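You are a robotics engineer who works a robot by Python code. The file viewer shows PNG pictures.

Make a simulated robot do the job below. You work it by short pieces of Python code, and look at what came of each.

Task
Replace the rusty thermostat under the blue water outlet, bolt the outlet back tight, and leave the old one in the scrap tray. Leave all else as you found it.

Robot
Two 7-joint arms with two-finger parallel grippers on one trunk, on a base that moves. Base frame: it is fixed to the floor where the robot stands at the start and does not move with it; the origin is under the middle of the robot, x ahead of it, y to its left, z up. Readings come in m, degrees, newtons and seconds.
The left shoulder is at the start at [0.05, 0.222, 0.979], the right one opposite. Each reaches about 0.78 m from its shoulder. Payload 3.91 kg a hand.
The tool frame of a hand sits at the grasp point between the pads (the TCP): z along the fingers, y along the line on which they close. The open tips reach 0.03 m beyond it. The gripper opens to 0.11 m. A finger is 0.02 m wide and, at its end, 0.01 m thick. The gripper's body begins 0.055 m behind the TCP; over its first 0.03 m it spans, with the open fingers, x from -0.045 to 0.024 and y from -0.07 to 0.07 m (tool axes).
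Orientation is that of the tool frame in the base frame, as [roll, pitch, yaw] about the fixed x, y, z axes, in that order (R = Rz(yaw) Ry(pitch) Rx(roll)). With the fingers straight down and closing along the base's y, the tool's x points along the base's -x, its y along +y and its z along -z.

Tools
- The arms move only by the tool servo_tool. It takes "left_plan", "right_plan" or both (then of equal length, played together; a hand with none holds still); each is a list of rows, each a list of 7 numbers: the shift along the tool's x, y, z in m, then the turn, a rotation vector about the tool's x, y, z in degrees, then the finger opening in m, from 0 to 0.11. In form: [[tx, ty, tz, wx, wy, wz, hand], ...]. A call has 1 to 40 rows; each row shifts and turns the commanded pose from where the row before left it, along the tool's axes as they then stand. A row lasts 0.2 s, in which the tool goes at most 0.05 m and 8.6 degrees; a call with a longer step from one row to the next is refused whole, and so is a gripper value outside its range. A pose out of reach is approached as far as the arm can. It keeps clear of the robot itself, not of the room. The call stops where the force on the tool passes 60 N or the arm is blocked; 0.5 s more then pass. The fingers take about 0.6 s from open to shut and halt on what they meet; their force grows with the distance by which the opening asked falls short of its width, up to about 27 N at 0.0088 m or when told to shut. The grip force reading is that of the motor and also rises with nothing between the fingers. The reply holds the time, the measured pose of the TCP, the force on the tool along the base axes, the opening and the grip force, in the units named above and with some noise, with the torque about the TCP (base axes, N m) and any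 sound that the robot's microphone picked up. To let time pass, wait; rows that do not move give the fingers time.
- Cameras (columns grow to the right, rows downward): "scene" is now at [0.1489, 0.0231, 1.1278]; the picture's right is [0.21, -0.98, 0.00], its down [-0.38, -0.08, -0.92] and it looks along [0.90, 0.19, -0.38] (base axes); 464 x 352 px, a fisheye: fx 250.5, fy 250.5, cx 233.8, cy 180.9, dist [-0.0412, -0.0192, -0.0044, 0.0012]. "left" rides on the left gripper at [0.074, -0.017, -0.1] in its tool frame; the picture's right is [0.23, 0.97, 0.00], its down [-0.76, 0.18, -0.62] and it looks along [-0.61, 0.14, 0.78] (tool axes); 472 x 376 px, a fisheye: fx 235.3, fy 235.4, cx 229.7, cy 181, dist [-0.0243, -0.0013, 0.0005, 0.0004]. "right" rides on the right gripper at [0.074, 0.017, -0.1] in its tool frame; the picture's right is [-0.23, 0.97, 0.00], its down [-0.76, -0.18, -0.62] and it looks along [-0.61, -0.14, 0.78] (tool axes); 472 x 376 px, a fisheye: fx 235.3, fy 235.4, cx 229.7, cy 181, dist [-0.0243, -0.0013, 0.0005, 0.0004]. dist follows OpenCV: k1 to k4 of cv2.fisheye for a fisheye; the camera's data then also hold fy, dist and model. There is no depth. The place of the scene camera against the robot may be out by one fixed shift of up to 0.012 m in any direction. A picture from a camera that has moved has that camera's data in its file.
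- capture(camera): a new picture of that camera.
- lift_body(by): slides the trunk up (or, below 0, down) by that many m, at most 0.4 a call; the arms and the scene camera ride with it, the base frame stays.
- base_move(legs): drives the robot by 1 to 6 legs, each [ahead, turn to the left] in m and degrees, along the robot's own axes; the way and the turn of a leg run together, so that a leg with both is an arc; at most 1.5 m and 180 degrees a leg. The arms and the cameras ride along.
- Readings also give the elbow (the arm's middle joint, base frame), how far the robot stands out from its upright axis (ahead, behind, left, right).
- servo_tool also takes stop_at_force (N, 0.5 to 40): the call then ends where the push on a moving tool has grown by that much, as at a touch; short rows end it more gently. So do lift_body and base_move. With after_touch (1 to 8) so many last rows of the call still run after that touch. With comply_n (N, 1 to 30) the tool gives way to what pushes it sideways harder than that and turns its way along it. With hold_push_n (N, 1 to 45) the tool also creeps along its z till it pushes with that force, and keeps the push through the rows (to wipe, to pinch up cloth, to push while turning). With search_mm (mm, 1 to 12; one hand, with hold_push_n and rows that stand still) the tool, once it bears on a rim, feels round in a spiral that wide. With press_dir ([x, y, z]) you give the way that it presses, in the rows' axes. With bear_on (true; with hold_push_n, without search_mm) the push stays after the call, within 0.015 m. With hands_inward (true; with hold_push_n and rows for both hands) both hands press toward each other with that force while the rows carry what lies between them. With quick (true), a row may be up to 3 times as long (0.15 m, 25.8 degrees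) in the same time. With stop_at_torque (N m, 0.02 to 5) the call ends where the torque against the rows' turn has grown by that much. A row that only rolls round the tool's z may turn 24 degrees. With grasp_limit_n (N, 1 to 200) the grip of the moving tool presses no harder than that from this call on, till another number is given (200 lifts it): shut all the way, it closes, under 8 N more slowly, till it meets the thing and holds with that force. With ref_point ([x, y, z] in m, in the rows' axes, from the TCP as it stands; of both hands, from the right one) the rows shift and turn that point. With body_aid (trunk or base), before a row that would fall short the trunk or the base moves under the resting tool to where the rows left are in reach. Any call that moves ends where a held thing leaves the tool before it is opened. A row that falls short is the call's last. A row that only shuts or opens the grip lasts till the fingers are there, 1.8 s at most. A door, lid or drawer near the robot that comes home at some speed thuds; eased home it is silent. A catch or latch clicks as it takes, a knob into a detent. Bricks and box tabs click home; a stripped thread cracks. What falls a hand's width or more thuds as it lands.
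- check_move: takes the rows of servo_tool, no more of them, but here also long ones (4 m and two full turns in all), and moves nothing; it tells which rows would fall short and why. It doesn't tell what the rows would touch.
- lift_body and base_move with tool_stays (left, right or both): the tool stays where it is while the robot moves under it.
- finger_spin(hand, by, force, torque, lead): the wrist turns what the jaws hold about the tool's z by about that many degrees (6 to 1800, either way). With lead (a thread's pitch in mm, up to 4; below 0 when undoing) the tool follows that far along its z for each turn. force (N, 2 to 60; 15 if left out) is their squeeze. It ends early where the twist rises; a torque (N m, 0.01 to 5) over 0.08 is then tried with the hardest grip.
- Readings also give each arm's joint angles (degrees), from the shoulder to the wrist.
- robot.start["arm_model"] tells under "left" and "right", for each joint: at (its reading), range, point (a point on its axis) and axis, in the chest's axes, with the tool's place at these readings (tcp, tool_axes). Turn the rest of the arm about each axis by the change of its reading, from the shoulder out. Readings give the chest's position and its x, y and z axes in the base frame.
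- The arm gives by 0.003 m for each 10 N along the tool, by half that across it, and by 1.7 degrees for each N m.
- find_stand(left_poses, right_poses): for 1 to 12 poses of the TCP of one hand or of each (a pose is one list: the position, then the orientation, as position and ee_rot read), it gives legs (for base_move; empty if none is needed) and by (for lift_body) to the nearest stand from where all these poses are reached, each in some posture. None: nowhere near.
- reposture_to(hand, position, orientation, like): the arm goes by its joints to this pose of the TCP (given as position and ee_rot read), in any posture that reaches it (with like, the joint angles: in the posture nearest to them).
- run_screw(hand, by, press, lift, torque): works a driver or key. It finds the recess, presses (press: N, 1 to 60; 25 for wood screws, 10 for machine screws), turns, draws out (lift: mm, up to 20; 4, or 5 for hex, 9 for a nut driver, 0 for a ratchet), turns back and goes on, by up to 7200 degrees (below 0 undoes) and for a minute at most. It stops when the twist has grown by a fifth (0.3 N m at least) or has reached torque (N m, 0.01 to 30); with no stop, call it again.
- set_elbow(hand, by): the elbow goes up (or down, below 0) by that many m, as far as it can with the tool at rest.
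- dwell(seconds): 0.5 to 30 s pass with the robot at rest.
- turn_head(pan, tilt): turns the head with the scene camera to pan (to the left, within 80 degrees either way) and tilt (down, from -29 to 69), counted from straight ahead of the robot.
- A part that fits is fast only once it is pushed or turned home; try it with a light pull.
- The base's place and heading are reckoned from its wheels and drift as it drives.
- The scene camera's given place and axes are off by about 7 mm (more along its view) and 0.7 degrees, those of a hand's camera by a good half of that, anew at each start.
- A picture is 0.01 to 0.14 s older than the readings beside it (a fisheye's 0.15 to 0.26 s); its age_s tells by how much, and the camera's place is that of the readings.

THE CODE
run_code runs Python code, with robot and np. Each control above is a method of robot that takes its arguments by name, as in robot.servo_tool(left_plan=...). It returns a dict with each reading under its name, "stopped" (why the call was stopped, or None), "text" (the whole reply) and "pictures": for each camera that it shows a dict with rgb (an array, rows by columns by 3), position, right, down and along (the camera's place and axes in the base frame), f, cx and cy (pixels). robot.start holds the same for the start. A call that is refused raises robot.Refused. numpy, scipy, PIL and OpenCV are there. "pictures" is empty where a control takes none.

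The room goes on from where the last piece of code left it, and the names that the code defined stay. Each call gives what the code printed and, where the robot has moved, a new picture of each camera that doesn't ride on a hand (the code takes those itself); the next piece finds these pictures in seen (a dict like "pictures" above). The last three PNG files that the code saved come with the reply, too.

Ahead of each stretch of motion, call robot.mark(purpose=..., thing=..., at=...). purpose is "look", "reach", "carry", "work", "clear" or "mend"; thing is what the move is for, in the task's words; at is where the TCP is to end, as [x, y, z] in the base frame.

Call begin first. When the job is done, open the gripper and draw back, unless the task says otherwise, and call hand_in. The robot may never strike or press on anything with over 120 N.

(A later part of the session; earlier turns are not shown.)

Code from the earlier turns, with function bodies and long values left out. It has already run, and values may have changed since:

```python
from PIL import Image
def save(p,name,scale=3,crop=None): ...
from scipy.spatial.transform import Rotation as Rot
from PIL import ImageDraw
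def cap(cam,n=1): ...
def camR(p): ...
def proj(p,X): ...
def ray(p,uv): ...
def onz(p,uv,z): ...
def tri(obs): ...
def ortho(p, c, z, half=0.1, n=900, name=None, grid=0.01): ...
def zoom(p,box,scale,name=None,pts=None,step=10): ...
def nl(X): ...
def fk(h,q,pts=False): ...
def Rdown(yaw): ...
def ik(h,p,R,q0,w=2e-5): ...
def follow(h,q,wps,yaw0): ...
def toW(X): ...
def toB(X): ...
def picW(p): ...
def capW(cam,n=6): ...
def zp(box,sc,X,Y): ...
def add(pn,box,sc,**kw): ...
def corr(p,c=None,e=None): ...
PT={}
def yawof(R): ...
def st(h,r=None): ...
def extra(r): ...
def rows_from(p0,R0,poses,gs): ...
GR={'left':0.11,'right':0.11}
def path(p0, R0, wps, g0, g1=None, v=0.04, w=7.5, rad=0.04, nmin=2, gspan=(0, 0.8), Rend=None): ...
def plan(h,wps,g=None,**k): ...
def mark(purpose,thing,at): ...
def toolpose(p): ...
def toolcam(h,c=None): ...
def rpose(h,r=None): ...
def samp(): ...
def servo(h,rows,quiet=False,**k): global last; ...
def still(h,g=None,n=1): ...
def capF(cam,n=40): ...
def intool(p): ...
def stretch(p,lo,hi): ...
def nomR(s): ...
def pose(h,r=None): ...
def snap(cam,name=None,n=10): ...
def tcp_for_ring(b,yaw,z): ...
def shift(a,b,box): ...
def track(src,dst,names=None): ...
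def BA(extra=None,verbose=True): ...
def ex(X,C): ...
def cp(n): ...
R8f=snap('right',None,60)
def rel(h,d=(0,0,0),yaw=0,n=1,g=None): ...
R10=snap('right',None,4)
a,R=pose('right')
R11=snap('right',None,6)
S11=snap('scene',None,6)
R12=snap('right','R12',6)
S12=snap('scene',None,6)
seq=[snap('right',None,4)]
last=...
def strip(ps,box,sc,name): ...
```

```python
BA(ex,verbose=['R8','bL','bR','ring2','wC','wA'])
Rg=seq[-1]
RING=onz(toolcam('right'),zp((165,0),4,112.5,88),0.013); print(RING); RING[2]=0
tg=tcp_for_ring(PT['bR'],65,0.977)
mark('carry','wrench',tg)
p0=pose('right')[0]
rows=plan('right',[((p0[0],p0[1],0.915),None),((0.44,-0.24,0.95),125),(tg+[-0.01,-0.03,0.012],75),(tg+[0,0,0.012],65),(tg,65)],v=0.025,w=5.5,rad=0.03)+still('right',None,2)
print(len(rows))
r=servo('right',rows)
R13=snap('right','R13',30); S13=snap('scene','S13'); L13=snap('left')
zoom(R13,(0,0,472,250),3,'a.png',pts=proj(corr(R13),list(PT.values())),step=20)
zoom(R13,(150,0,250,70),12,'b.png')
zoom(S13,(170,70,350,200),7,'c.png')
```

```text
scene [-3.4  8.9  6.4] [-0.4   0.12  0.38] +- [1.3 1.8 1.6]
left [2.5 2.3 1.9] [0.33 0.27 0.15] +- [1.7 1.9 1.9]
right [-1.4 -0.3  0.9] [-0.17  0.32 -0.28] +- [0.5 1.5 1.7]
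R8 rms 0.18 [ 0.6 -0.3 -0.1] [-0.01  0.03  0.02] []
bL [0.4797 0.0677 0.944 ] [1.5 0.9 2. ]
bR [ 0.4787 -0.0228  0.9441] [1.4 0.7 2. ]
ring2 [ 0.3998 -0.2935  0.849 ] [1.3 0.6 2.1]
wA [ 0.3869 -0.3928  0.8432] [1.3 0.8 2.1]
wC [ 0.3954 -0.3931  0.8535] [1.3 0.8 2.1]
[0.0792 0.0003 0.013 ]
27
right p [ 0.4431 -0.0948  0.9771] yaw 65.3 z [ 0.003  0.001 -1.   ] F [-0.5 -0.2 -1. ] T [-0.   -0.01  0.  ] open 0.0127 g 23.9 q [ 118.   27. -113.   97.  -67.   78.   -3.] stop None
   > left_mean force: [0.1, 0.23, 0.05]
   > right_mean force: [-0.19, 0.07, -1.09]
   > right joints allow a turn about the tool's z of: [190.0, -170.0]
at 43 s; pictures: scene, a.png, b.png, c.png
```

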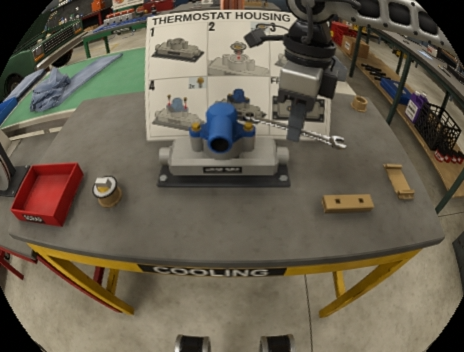

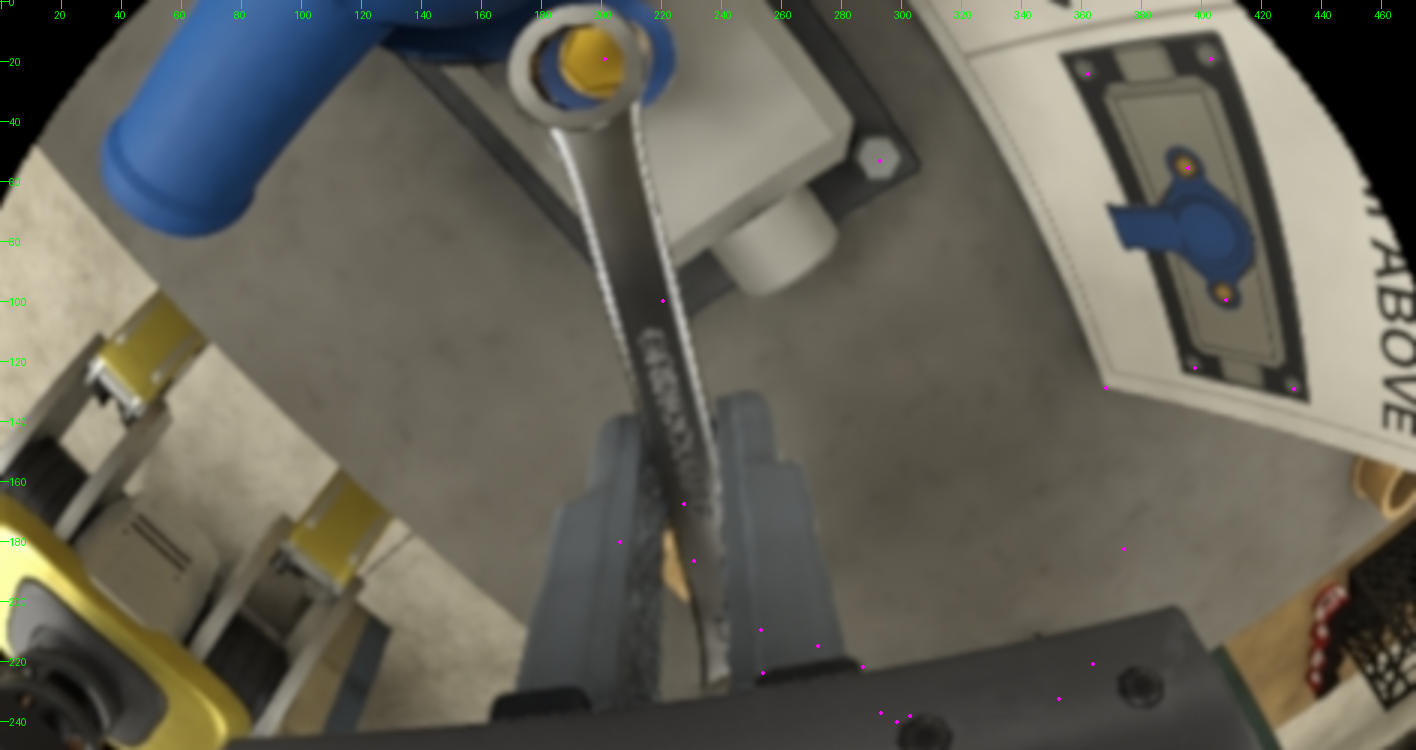

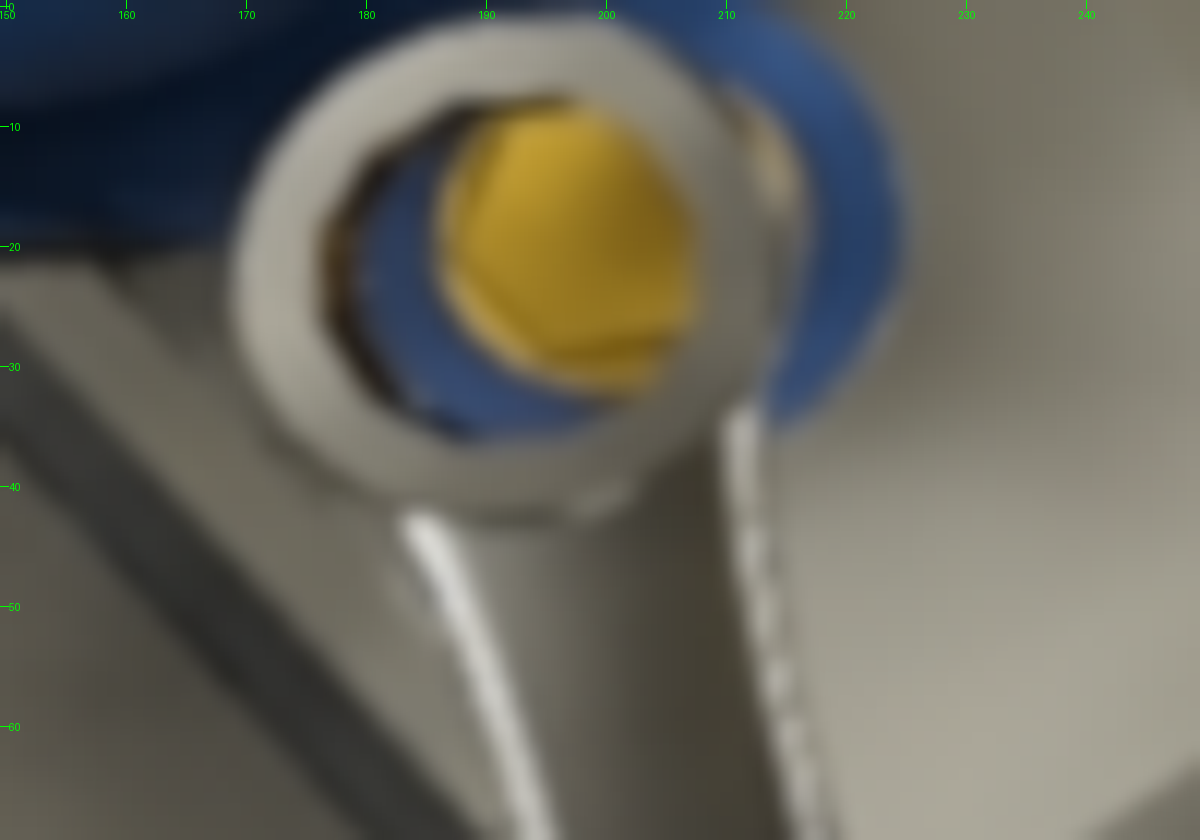

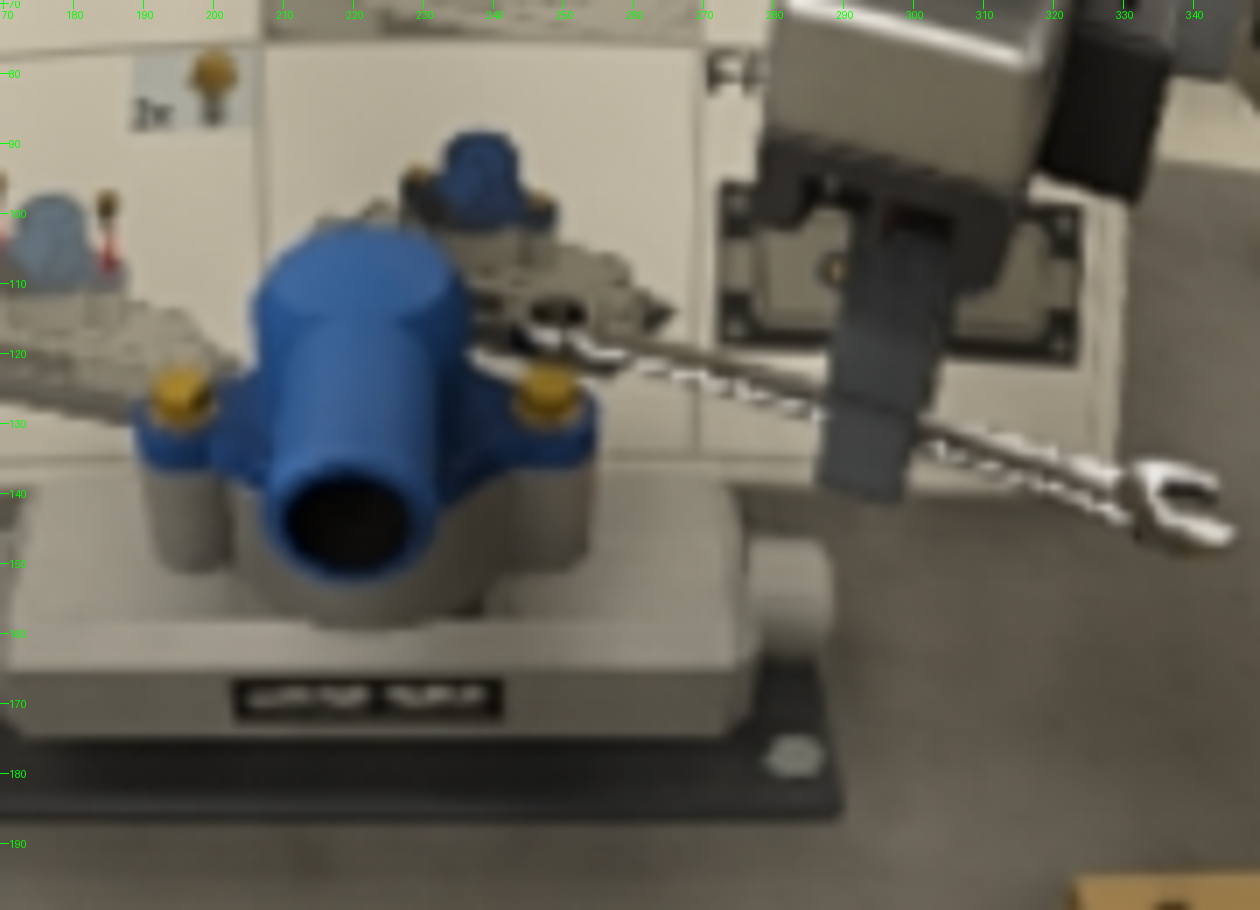

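```python
from scipy.ndimage import map_coordinates, gaussian_filter1d
R13f=snap('right',None,60)
add('R13',(0,0),3,pBR=(878,157),postR=(1105,388),qR=(1223,292),qL=(1185,165),q1=(1192,364),q2=(1292,384),q3=(1085,70),q4=(1208,55))
def polar(p,c,z,r0,r1,nr=80,na=360,ch=None):
    a=np.radians(np.arange(na)*360/na); rr=np.linspace(r0,r1,nr)
    X=np.stack([c[0]+np.outer(rr,np.cos(a)),c[1]+np.outer(rr,np.sin(a)),np.full((nr,na),z)],-1)
    uv=proj(p,X.reshape(-1,3)); im=p['flt']
    return rr,np.stack([map_coordinates(im[...,k],[uv[:,1],uv[:,0]],order=3,mode='nearest').reshape(nr,na) for k in range(3)],-1)
def hexpts(c,ang,r=0.0075,n=6): return [(c[0]+r*np.cos(np.radians(ang+360/n*i)),c[1]+r*np.sin(np.radians(ang+360/n*i))) for i in range(n)]
def ortho2(p,c,z,half,n,name=None,polys=(),grid=0.005):
    im=ortho(p,c,z,half,n,None,grid); d=ImageDraw.Draw(im)
    for P in polys:
        for x,y in P:
            u=(c[1]+half-y)/(2*half)*(n-1); v=(c[0]+half-x)/(2*half)*(n-1); d.ellipse([u-2,v-2,u+2,v+2],fill=(255,0,255))
    if name: im.save(name)
    return im
def side(ims,name):
    o=Image.new('RGB',(sum(i.width for i in ims),max(i.height for i in ims))); x=0
    for i in ims: o.paste(i,(x,0)); x+=i.width
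    o.save(name)
a,R=R13f['tool']; q=corr(R13f)
rc=onz(q,zp((150,0),12,509,268),a[2]-0.013); print(rc,R.T@(rc-a),yawof(R))
side([ortho2(q,rc,rc[2],0.015,750,polys=[hexpts(rc,yawof(R),0.0078,12),hexpts(rc,yawof(R),0.0111,12)]),ortho2(q,rc,0.944,0.015,750)],'a.png')
rr,P=polar(q,rc,rc[2],0.005,0.013,160,720)
Image.fromarray(np.clip(P*1.4,0,255).astype(np.uint8)).resize((1440,480)).save('b.png')
rr,P=polar(q,rc,rc[2],0.0066,0.0088,60,360)
G=np.linalg.norm(np.gradient(P,axis=0),axis=2)**4; e=(G*rr[:,None]).sum(0)/G.sum(0)
th=np.radians(np.arange(360)-yawof(R)); print(e.mean())
for k in (1,2,6,10,11,12,13,14,18,24):
    c=(e*np.exp(1j*k*th)).mean()*2; print(k,'%.3f mm'%(abs(c)*1000),np.degrees(np.angle(c))/k)
rr,P=polar(corr(R8f),(0.3996,-0.2945),0.847,0.0062,0.0088,60,360)
G=np.linalg.norm(np.gradient(P,axis=0),axis=2)**4; e=(G*rr[:,None]).sum(0)/G.sum(0)
th=np.radians(np.arange(360)-171.5); print(e.mean())
for k in (1,2,6,10,11,12,13,14,18,24):
    c=(e*np.exp(1j*k*th)).mean()*2; print(k,'%.3f mm'%(abs(c)*1000),np.degrees(np.angle(c))/k)
```

```text
[ 0.4762 -0.0229  0.9641] [ 0.0791 -0.      0.0132] 65.29360882985712
0.007229883680279658
1 0.170 mm 86.4250793184458
2 0.034 mm -41.220434405954705
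6 0.022 mm 13.631289976296635
10 0.010 mm 11.98859480166714
11 0.014 mm -2.1092936344986715
12 0.075 mm 2.283346202865686
13 0.014 mm 0.8415846170037506
14 0.012 mm 6.928641009729612
18 0.014 mm -6.234204234158946
24 0.015 mm 1.4658279394192888
0.007376515056097865
1 0.021 mm 150.78383837600487
2 0.040 mm 86.085745478097
6 0.024 mm 29.337997482858132
10 0.017 mm -13.371070312561178
11 0.005 mm -12.886675999296914
12 0.067 mm 0.892389649429627
13 0.013 mm -12.000463168130512
14 0.005 mm -10.057390610218873
18 0.015 mm -5.202147110849019
24 0.006 mm 1.004012377296552
at 43 s; pictures: a.png, b.png
```

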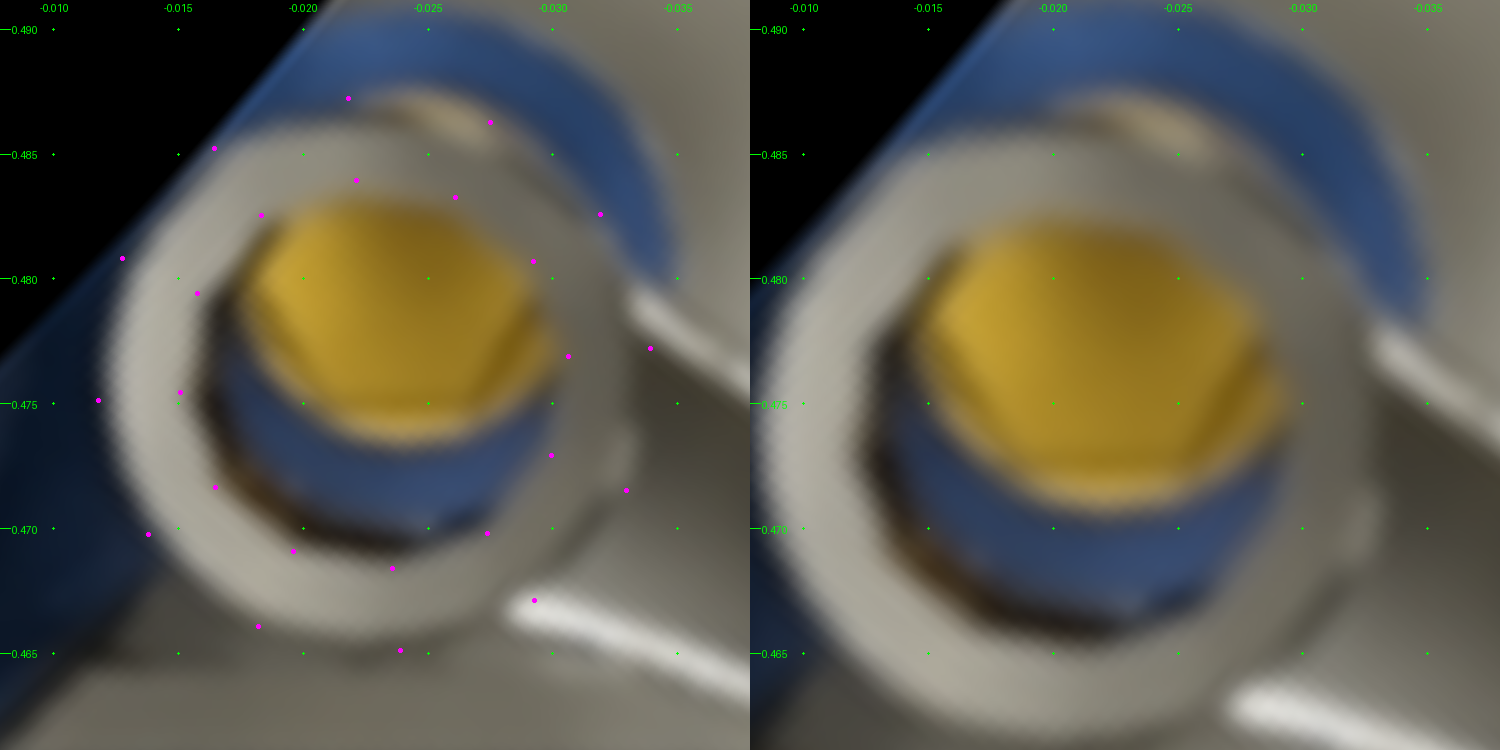

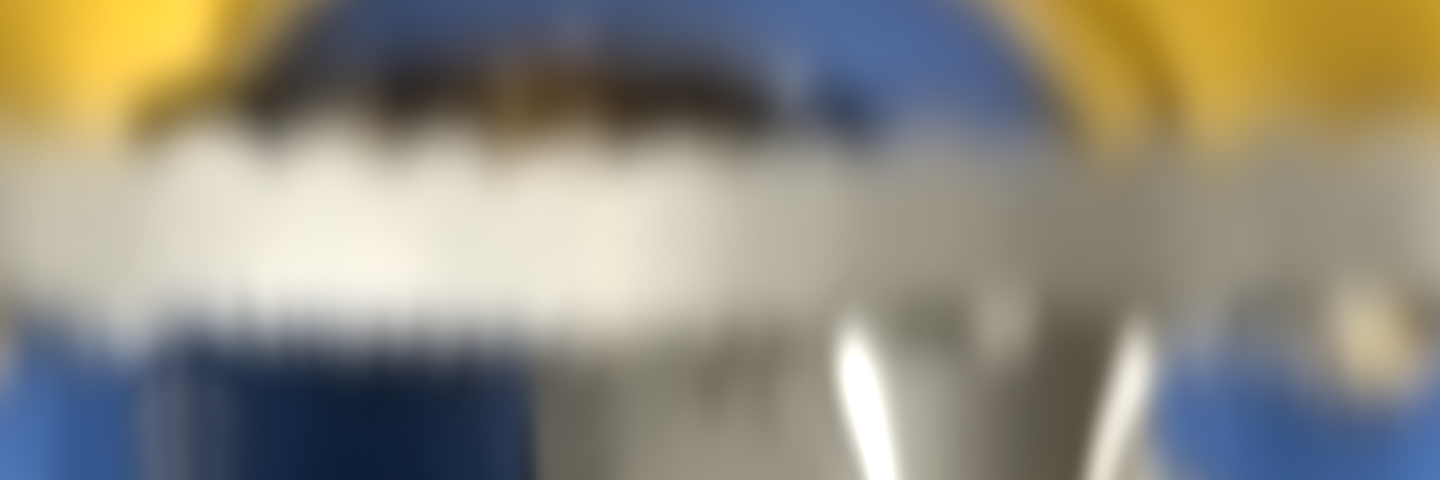

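```python
RING=np.array([0.0792,-0.0002,0.0])
def ringmove(d=(0,0,0),yaw=0,n=1,level=False):
    a,R=pose('right'); c=a+R@RING; out=[]
    tilt=Rot.from_matrix(Rdown(yawof(R))@R.T).as_rotvec() if level else np.zeros(3)
    for t in np.arange(1,n+1)/n:
        Q=Rot.from_euler('z',yaw*t,degrees=True).as_matrix()@Rot.from_rotvec(tilt*t).as_matrix()@R; out.append((c+np.array(d)*t-Q@RING,Q))
    return rows_from(a,R,out,[GR['right']]*n)
def ringlook(name=None,zb=0.944,sbox=(200,90,350,160)):
    p=snap('right',name,30); a,R=p['tool']; q=corr(p); rc=a+R@(RING+[0,0,0.013]); y=yawof(R)
    print('ring',rc,'yaw %.1f'%y)
    side([ortho2(q,rc,rc[2],0.015,750,polys=[hexpts(rc,y,0.0103,12)]),ortho2(q,rc,zb,0.015,750,polys=[hexpts(rc,y,0.0073,12),[rc[:2]]])],'a.png')
    s=snap('scene',None,8); zoom(s,sbox,9,'b.png'); return p,s
mark('carry','wrench',tcp_for_ring(PT['bR'],60,0.960))
r=servo('right',ringmove((0.0029,0.0006,-0.008),59.5-65.3,3,True)+still('right',None,2))
R14,S14=ringlook()
```

```text
right p [ 0.439  -0.0914  0.9685] yaw 59.5 z [ 0.003  0.001 -1.   ] F [ 0.4  0.  -0.5] T [0.04 0.03 0.01] open 0.0127 g 24.2 q [ 117.   26. -114.   98.  -67.   76.    5.] stop None
   > left_mean force: [-0.07, -0.12, 0.03]
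   > right_mean force: [0.44, 0.11, -0.84]
   > right joints allow a turn about the tool's z of: [180.0, -180.0]
ring [ 0.4791 -0.0231  0.9557] yaw 59.5
at 44 s; pictures: scene, a.png, b.png
```

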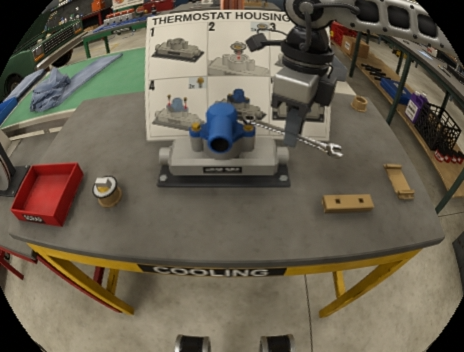

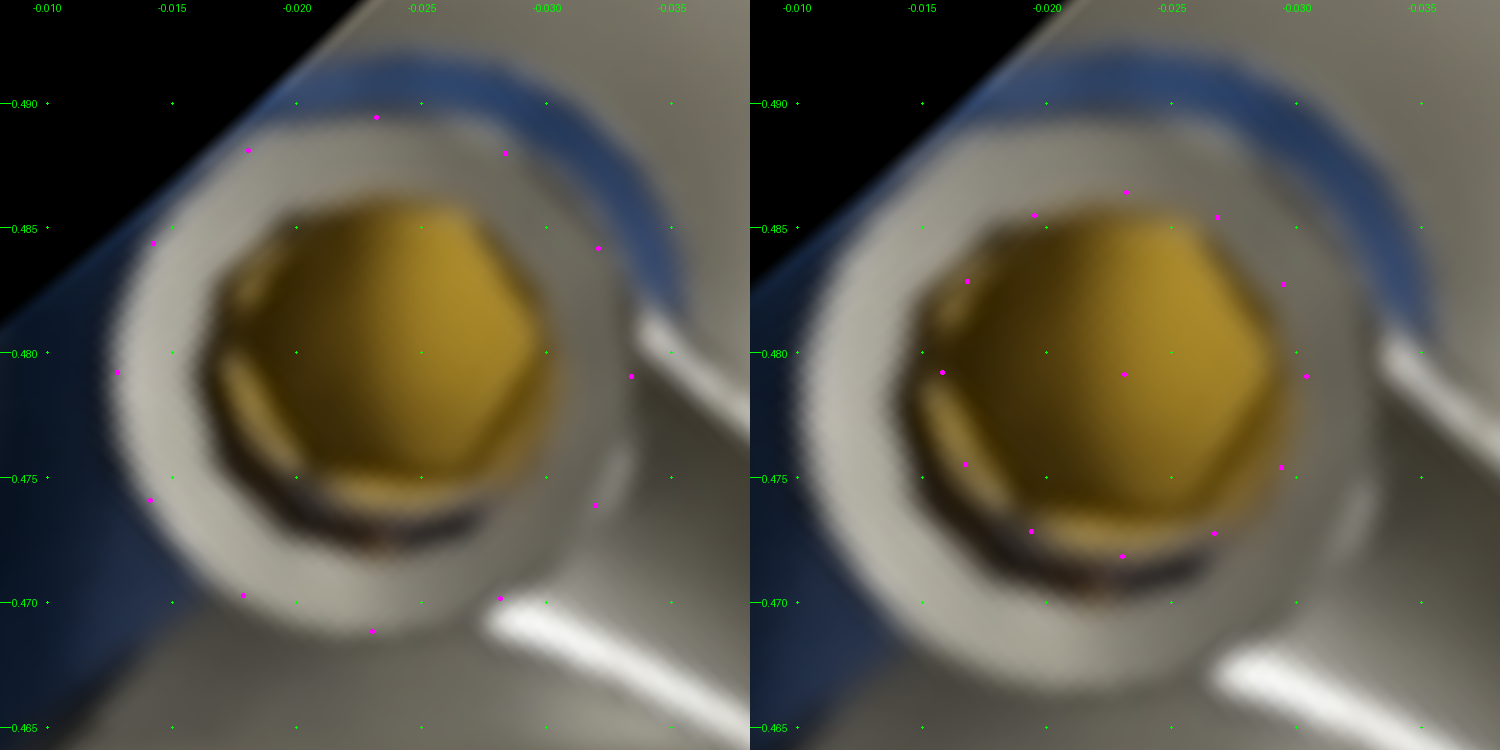

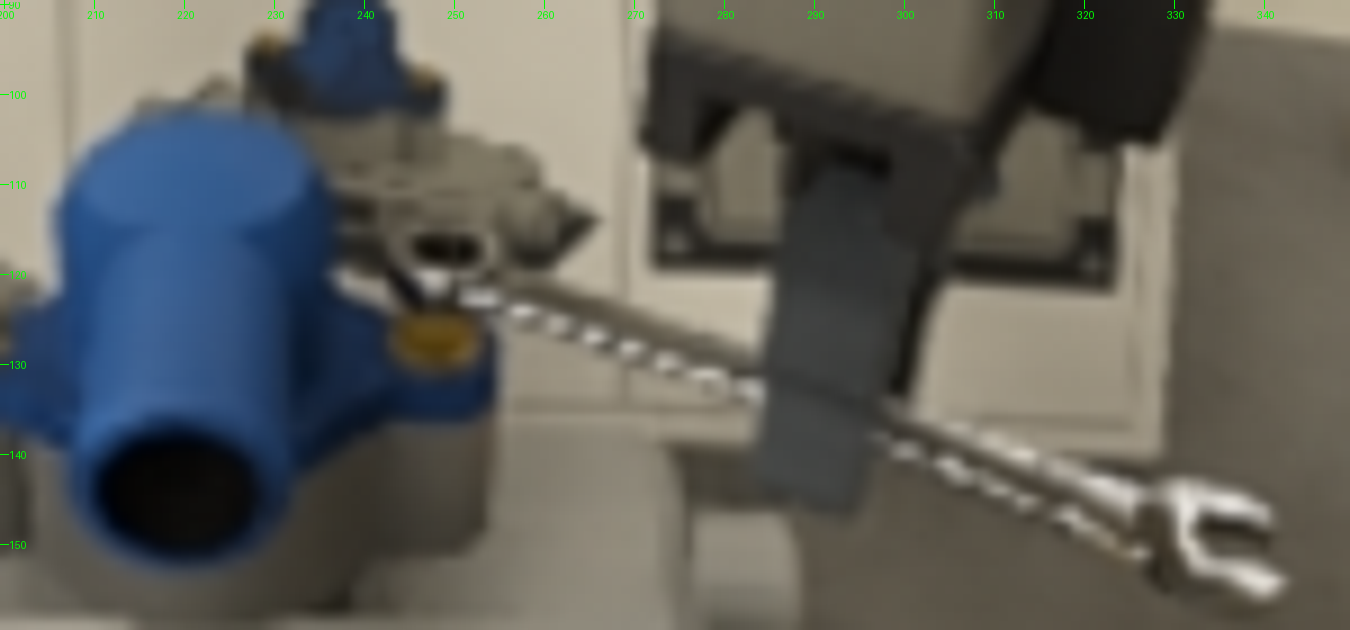

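```python
RING=np.array([0.0793,-0.0004,0.0])
r=servo('right',ringmove((0.0007,0.0009,-0.001),0,1)+ringmove((0,0,-0.012),0,12),stop_at_force=1.8)
last=robot.dwell(seconds=0.5); st('right'); extra(last)
R15,S15=ringlook()
```

```text
right p [ 0.4394 -0.0896  0.9647] yaw 59.4 z [ 0.003  0.004 -1.   ] F [-0.4  0.  -1.2] T [0.01 0.02 0.02] open 0.0127 g 24.5 q [ 117.   26. -114.   98.  -67.   76.    4.] stop stopped in row 8 (right hand): the force on the tool changed by as much as was asked; the commanded pose now lies on the row's line, as far along as the tool got
   > right joints allow a turn about the tool's z of: [180.0, -180.0]
   > stopped in row 8 (right hand): the force on the tool changed by as much as was asked; the commanded pose now lies on the row's line, as far along as the tool got
right p [ 0.4393 -0.0896  0.9644] yaw 59.5 z [ 0.003  0.004 -1.   ] F [-0.2  0.5 -0.7] T [-0.02 -0.02  0.  ] open 0.0127 g 24.4 q [ 117.   26. -114.   98.  -67.   76.    5.] stop None
   > left_mean force: [-0.24, -0.05, -0.21]
   > right_mean force: [-0.39, -0.08, -0.61]
ring [ 0.4793 -0.021   0.9518] yaw 59.5
at 47 s; pictures: scene, a.png, b.png
```

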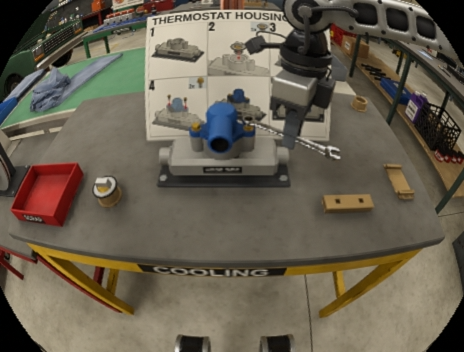

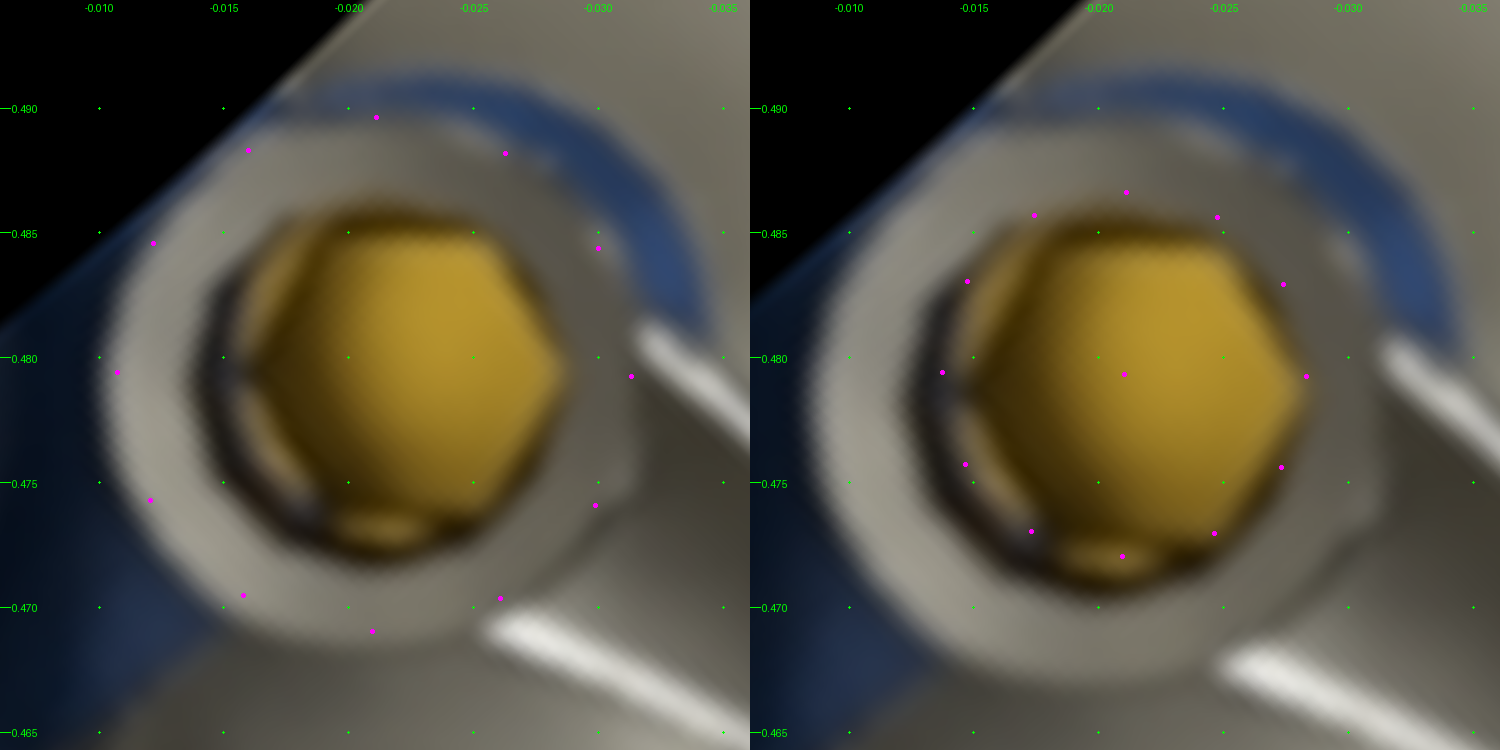

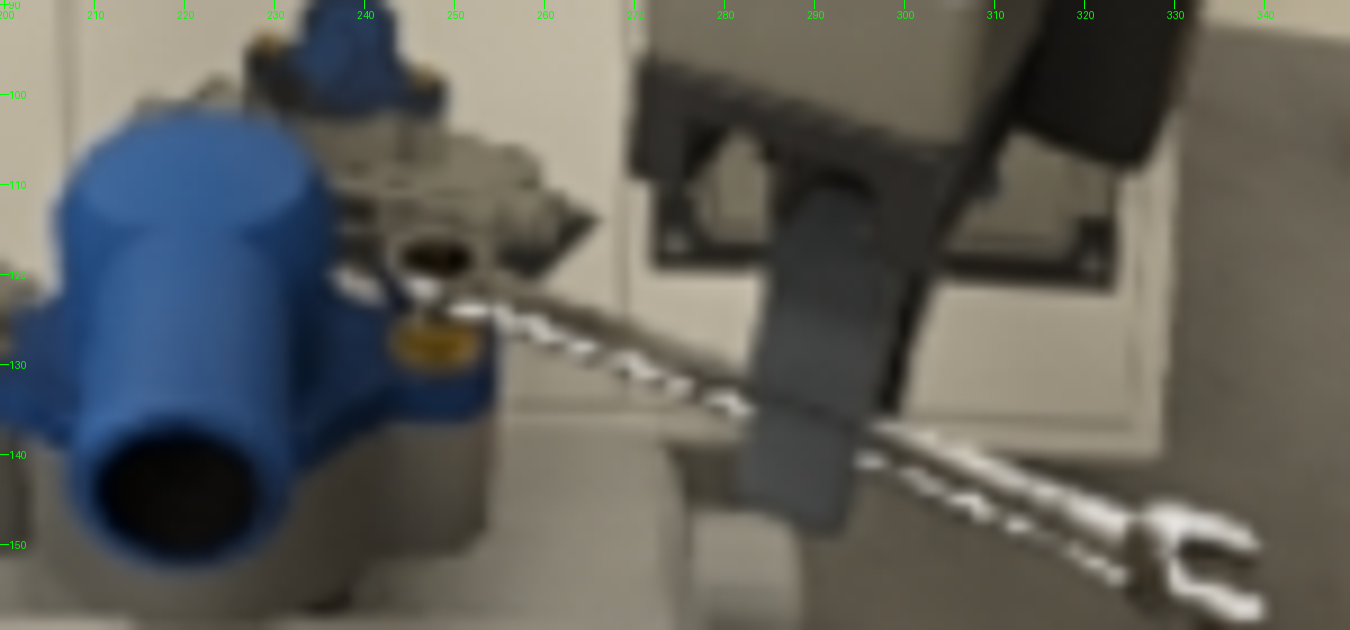

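```python
r=servo('right',ringmove((-0.0002,-0.0006,0),0,1)+still('right',None,2))
R15,S15=ringlook(zb=0.945)
```

```text
right p [ 0.4394 -0.0896  0.9644] yaw 59.4 z [ 0.003  0.004 -1.   ] F [ 0.4 -0.  -1. ] T [0.   0.01 0.  ] open 0.0127 g 24.5 q [ 117.   26. -114.   98.  -67.   76.    5.] stop None
   > left_mean force: [-0.44, -0.12, -0.28]
   > right_mean force: [0.28, -0.02, -0.82]
   > right joints allow a turn about the tool's z of: [180.0, -180.0]
ring [ 0.4794 -0.0211  0.9518] yaw 59.4
at 48 s; pictures: scene, a.png, b.png
```

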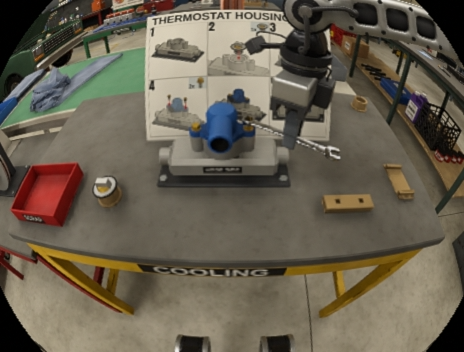

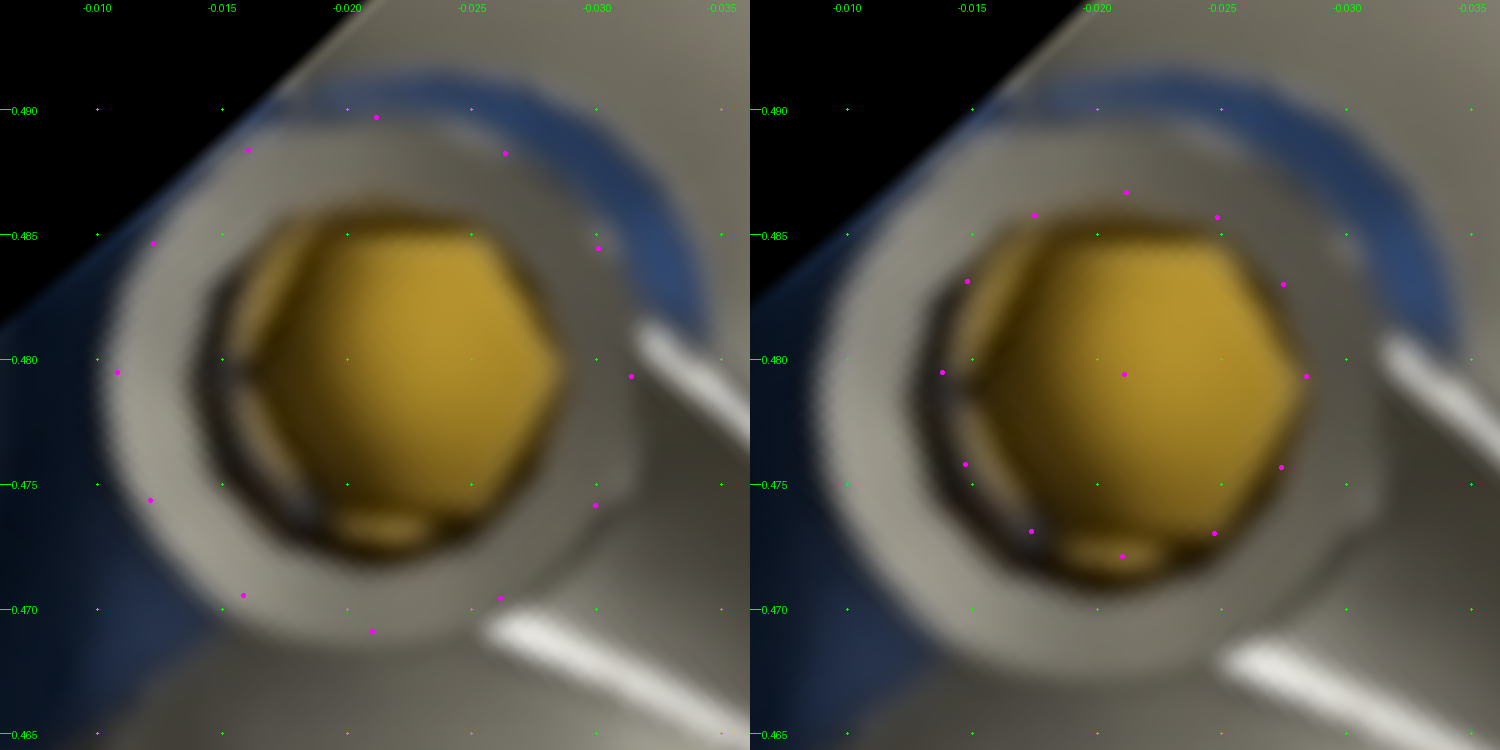

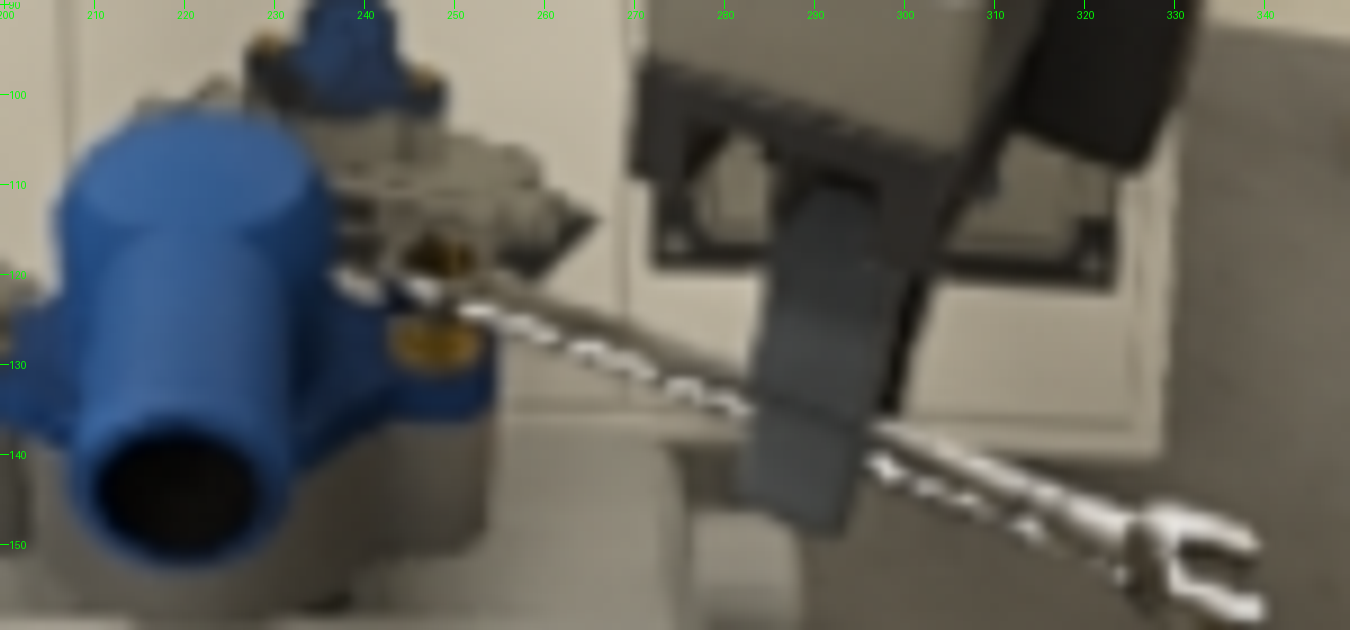

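```python
r=servo('right',ringmove((0.0001,-0.0002,-0.002),0,2)+still('right',None,3))
R16,S16=ringlook(zb=0.945)
```

```text
right p [ 0.4392 -0.091   0.9629] yaw 59.7 z [ 0.003  0.007 -1.   ] F [-0.2 -0.2  0.1] T [ 0.06 -0.01  0.1 ] open 0.0127 g 24.2 q [ 116.   26. -114.   98.  -68.   76.    4.] stop None
   > left_mean force: [-0.15, -0.07, 0.26]
   > right_mean force: [-0.37, -0.26, -0.21]
   > right joints allow a turn about the tool's z of: [180.0, -180.0]
ring [ 0.4789 -0.0223  0.9505] yaw 59.7
at 49 s; pictures: scene, a.png, b.png
```

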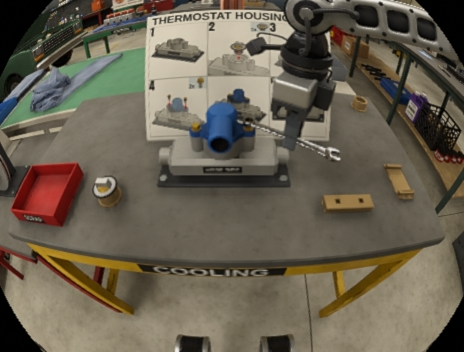

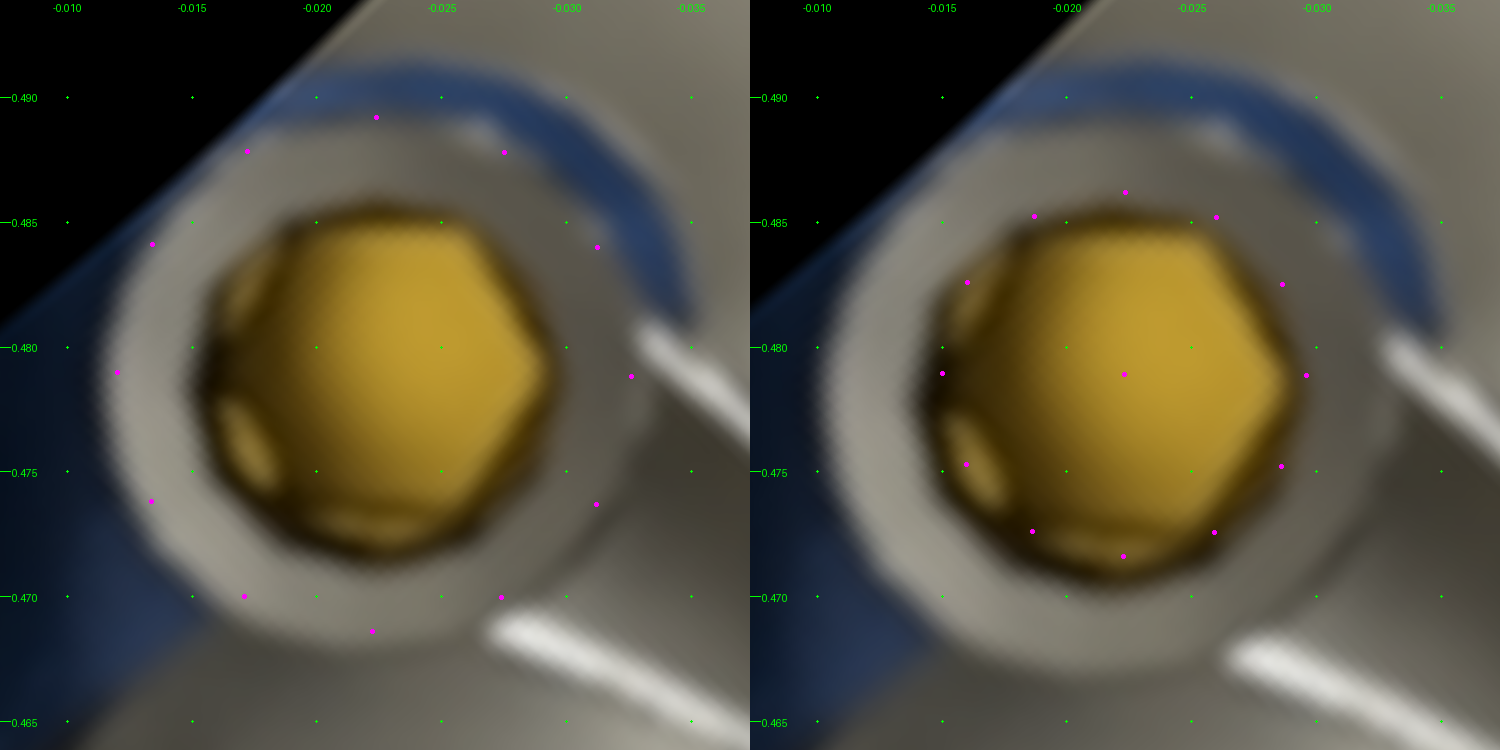

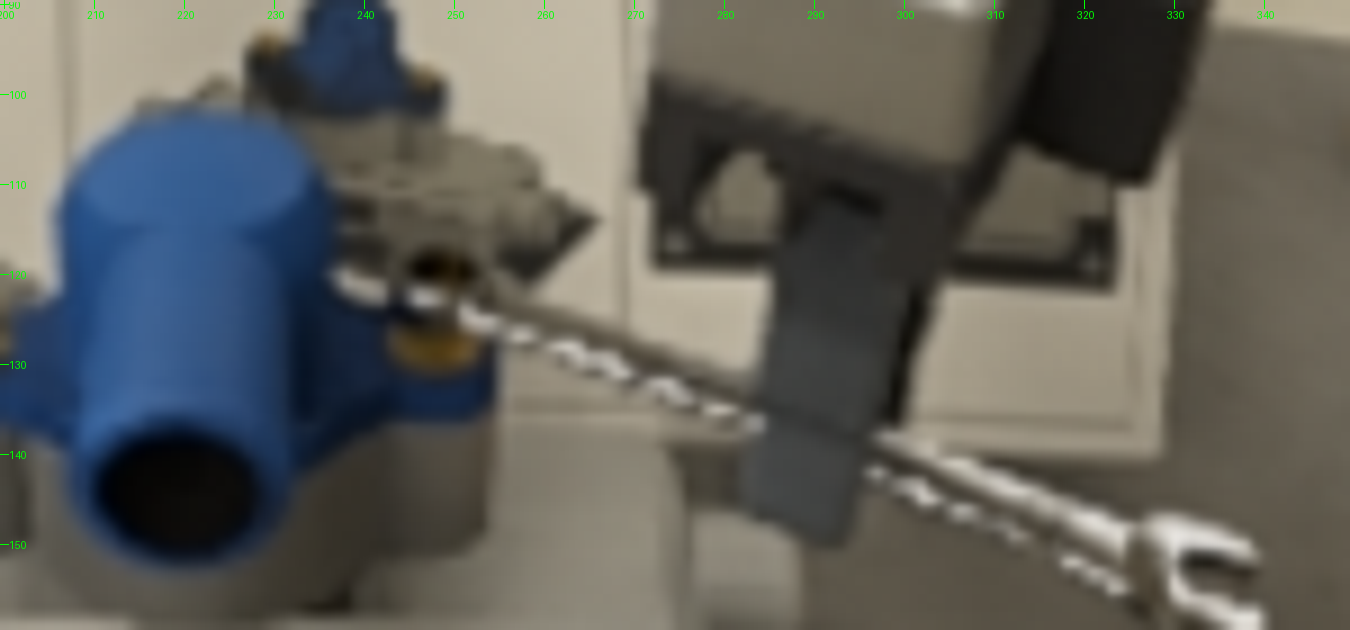

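```python
r=servo('right',ringmove((-0.0002,0.0002,-0.001),0,1)+ringmove((0,0,-0.006),0,8),stop_at_force=2)
last=robot.dwell(seconds=0.5); st('right'); extra(last)
R17,S17=ringlook(zb=0.945)
```

```text
right p [ 0.4386 -0.0894  0.9596] yaw 59.6 z [-0.004  0.    -1.   ] F [ 0.6 -0.7 -0.8] T [-0.01  0.01  0.  ] open 0.0127 g 24.3 q [ 116.   26. -114.   98.  -68.   76.    4.] stop stopped in row 7 (right hand): the force on the tool changed by as much as was asked; the commanded pose now lies on the row's line, as far along as the tool got
   > right joints allow a turn about the tool's z of: [180.0, -180.0]
   > stopped in row 7 (right hand): the force on the tool changed by as much as was asked; the commanded pose now lies on the row's line, as far along as the tool got
right p [ 0.4387 -0.0894  0.9597] yaw 59.6 z [-0.004  0.    -1.   ] F [-0.4 -0.2 -1. ] T [-0.    0.02  0.03] open 0.0127 g 24.5 q [ 116.   26. -114.   98.  -68.   76.    4.] stop None
   > left_mean force: [-0.03, -0.13, -0.28]
   > right_mean force: [-0.03, -0.08, -0.68]
ring [ 0.4785 -0.0209  0.9465] yaw 59.6
at 51 s; pictures: scene, a.png, b.png
```

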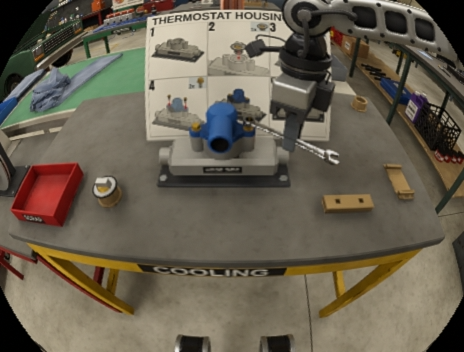

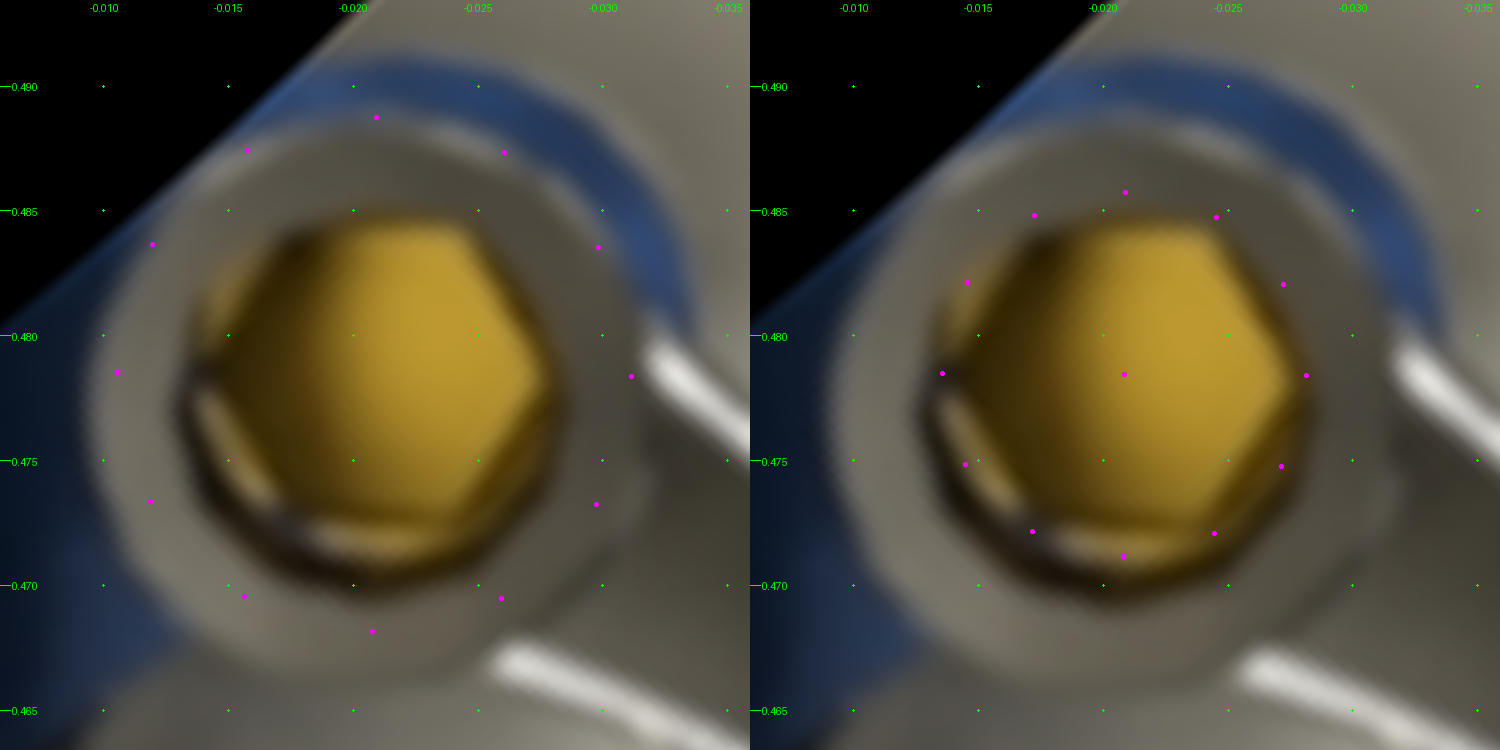

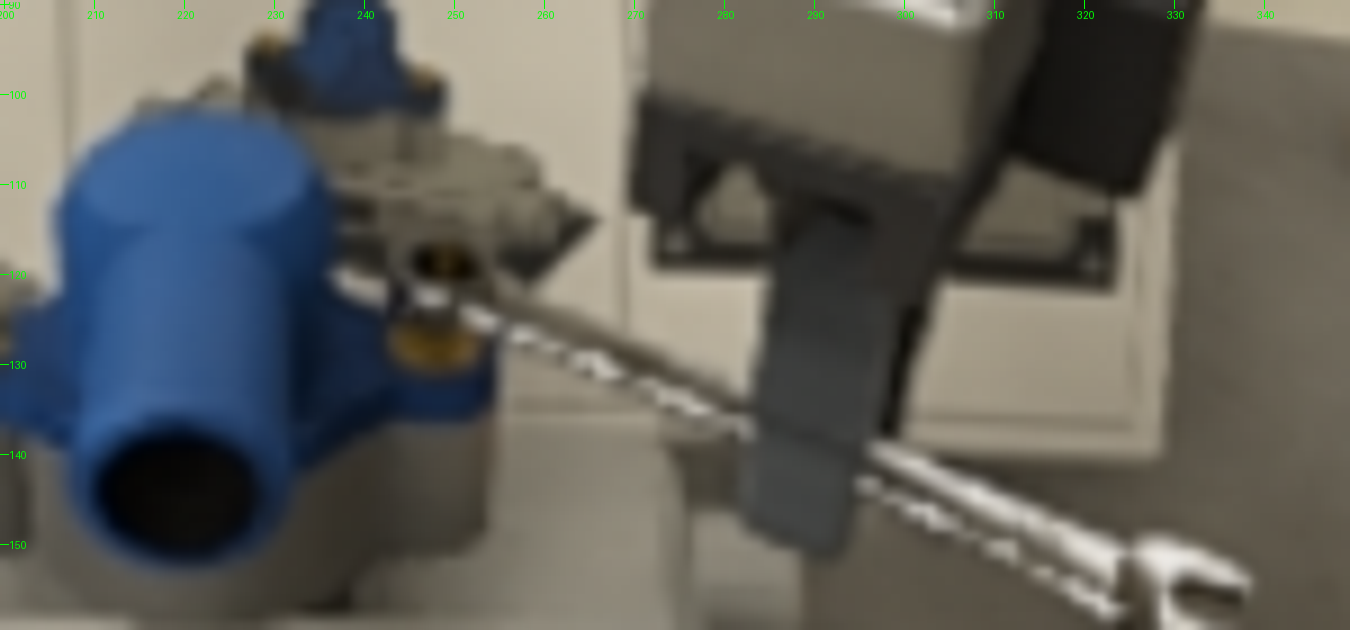

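```python
mark('carry','wrench',(0.435,0.145,0.96))
a,R=pose('right')
r=servo('right',plan('right',[((a[0],a[1]-0.002,1.02),None),((0.462,0.035,1.015),100)],v=0.025,w=5.5,rad=0.015)+still('right',None,2))
R18=snap('right','R18',40); S18=snap('scene','S18',12); L18=snap('left','L18')
zoom(R18,(0,0,472,250),3,'a.png',pts=proj(corr(R18),list(PT.values())),step=20)
side([ortho2(corr(R18),PT['bL'],0.9445,0.015,750),ortho2(corr(R18),PT['bR'],0.9445,0.015,750)],'b.png')
zoom(S18,(150,50,300,170),9,'c.png')
```

```text
right p [0.4623 0.0346 1.0152] yaw 99.7 z [ 0.001  0.001 -1.   ] F [ 0.1 -0.1 -0.4] T [-0.02  0.01  0.02] open 0.0127 g 24.6 q [ 113.    3. -103.   72.  -64.   87.  -34.] stop None
   > left_mean force: [-0.11, 0.37, -0.14]
   > right_mean force: [-0.03, -0.61, -0.84]
   > right joints allow a turn about the tool's z of: [230.0, -140.0]
at 54 s; pictures: scene, a.png, b.png, c.png
```

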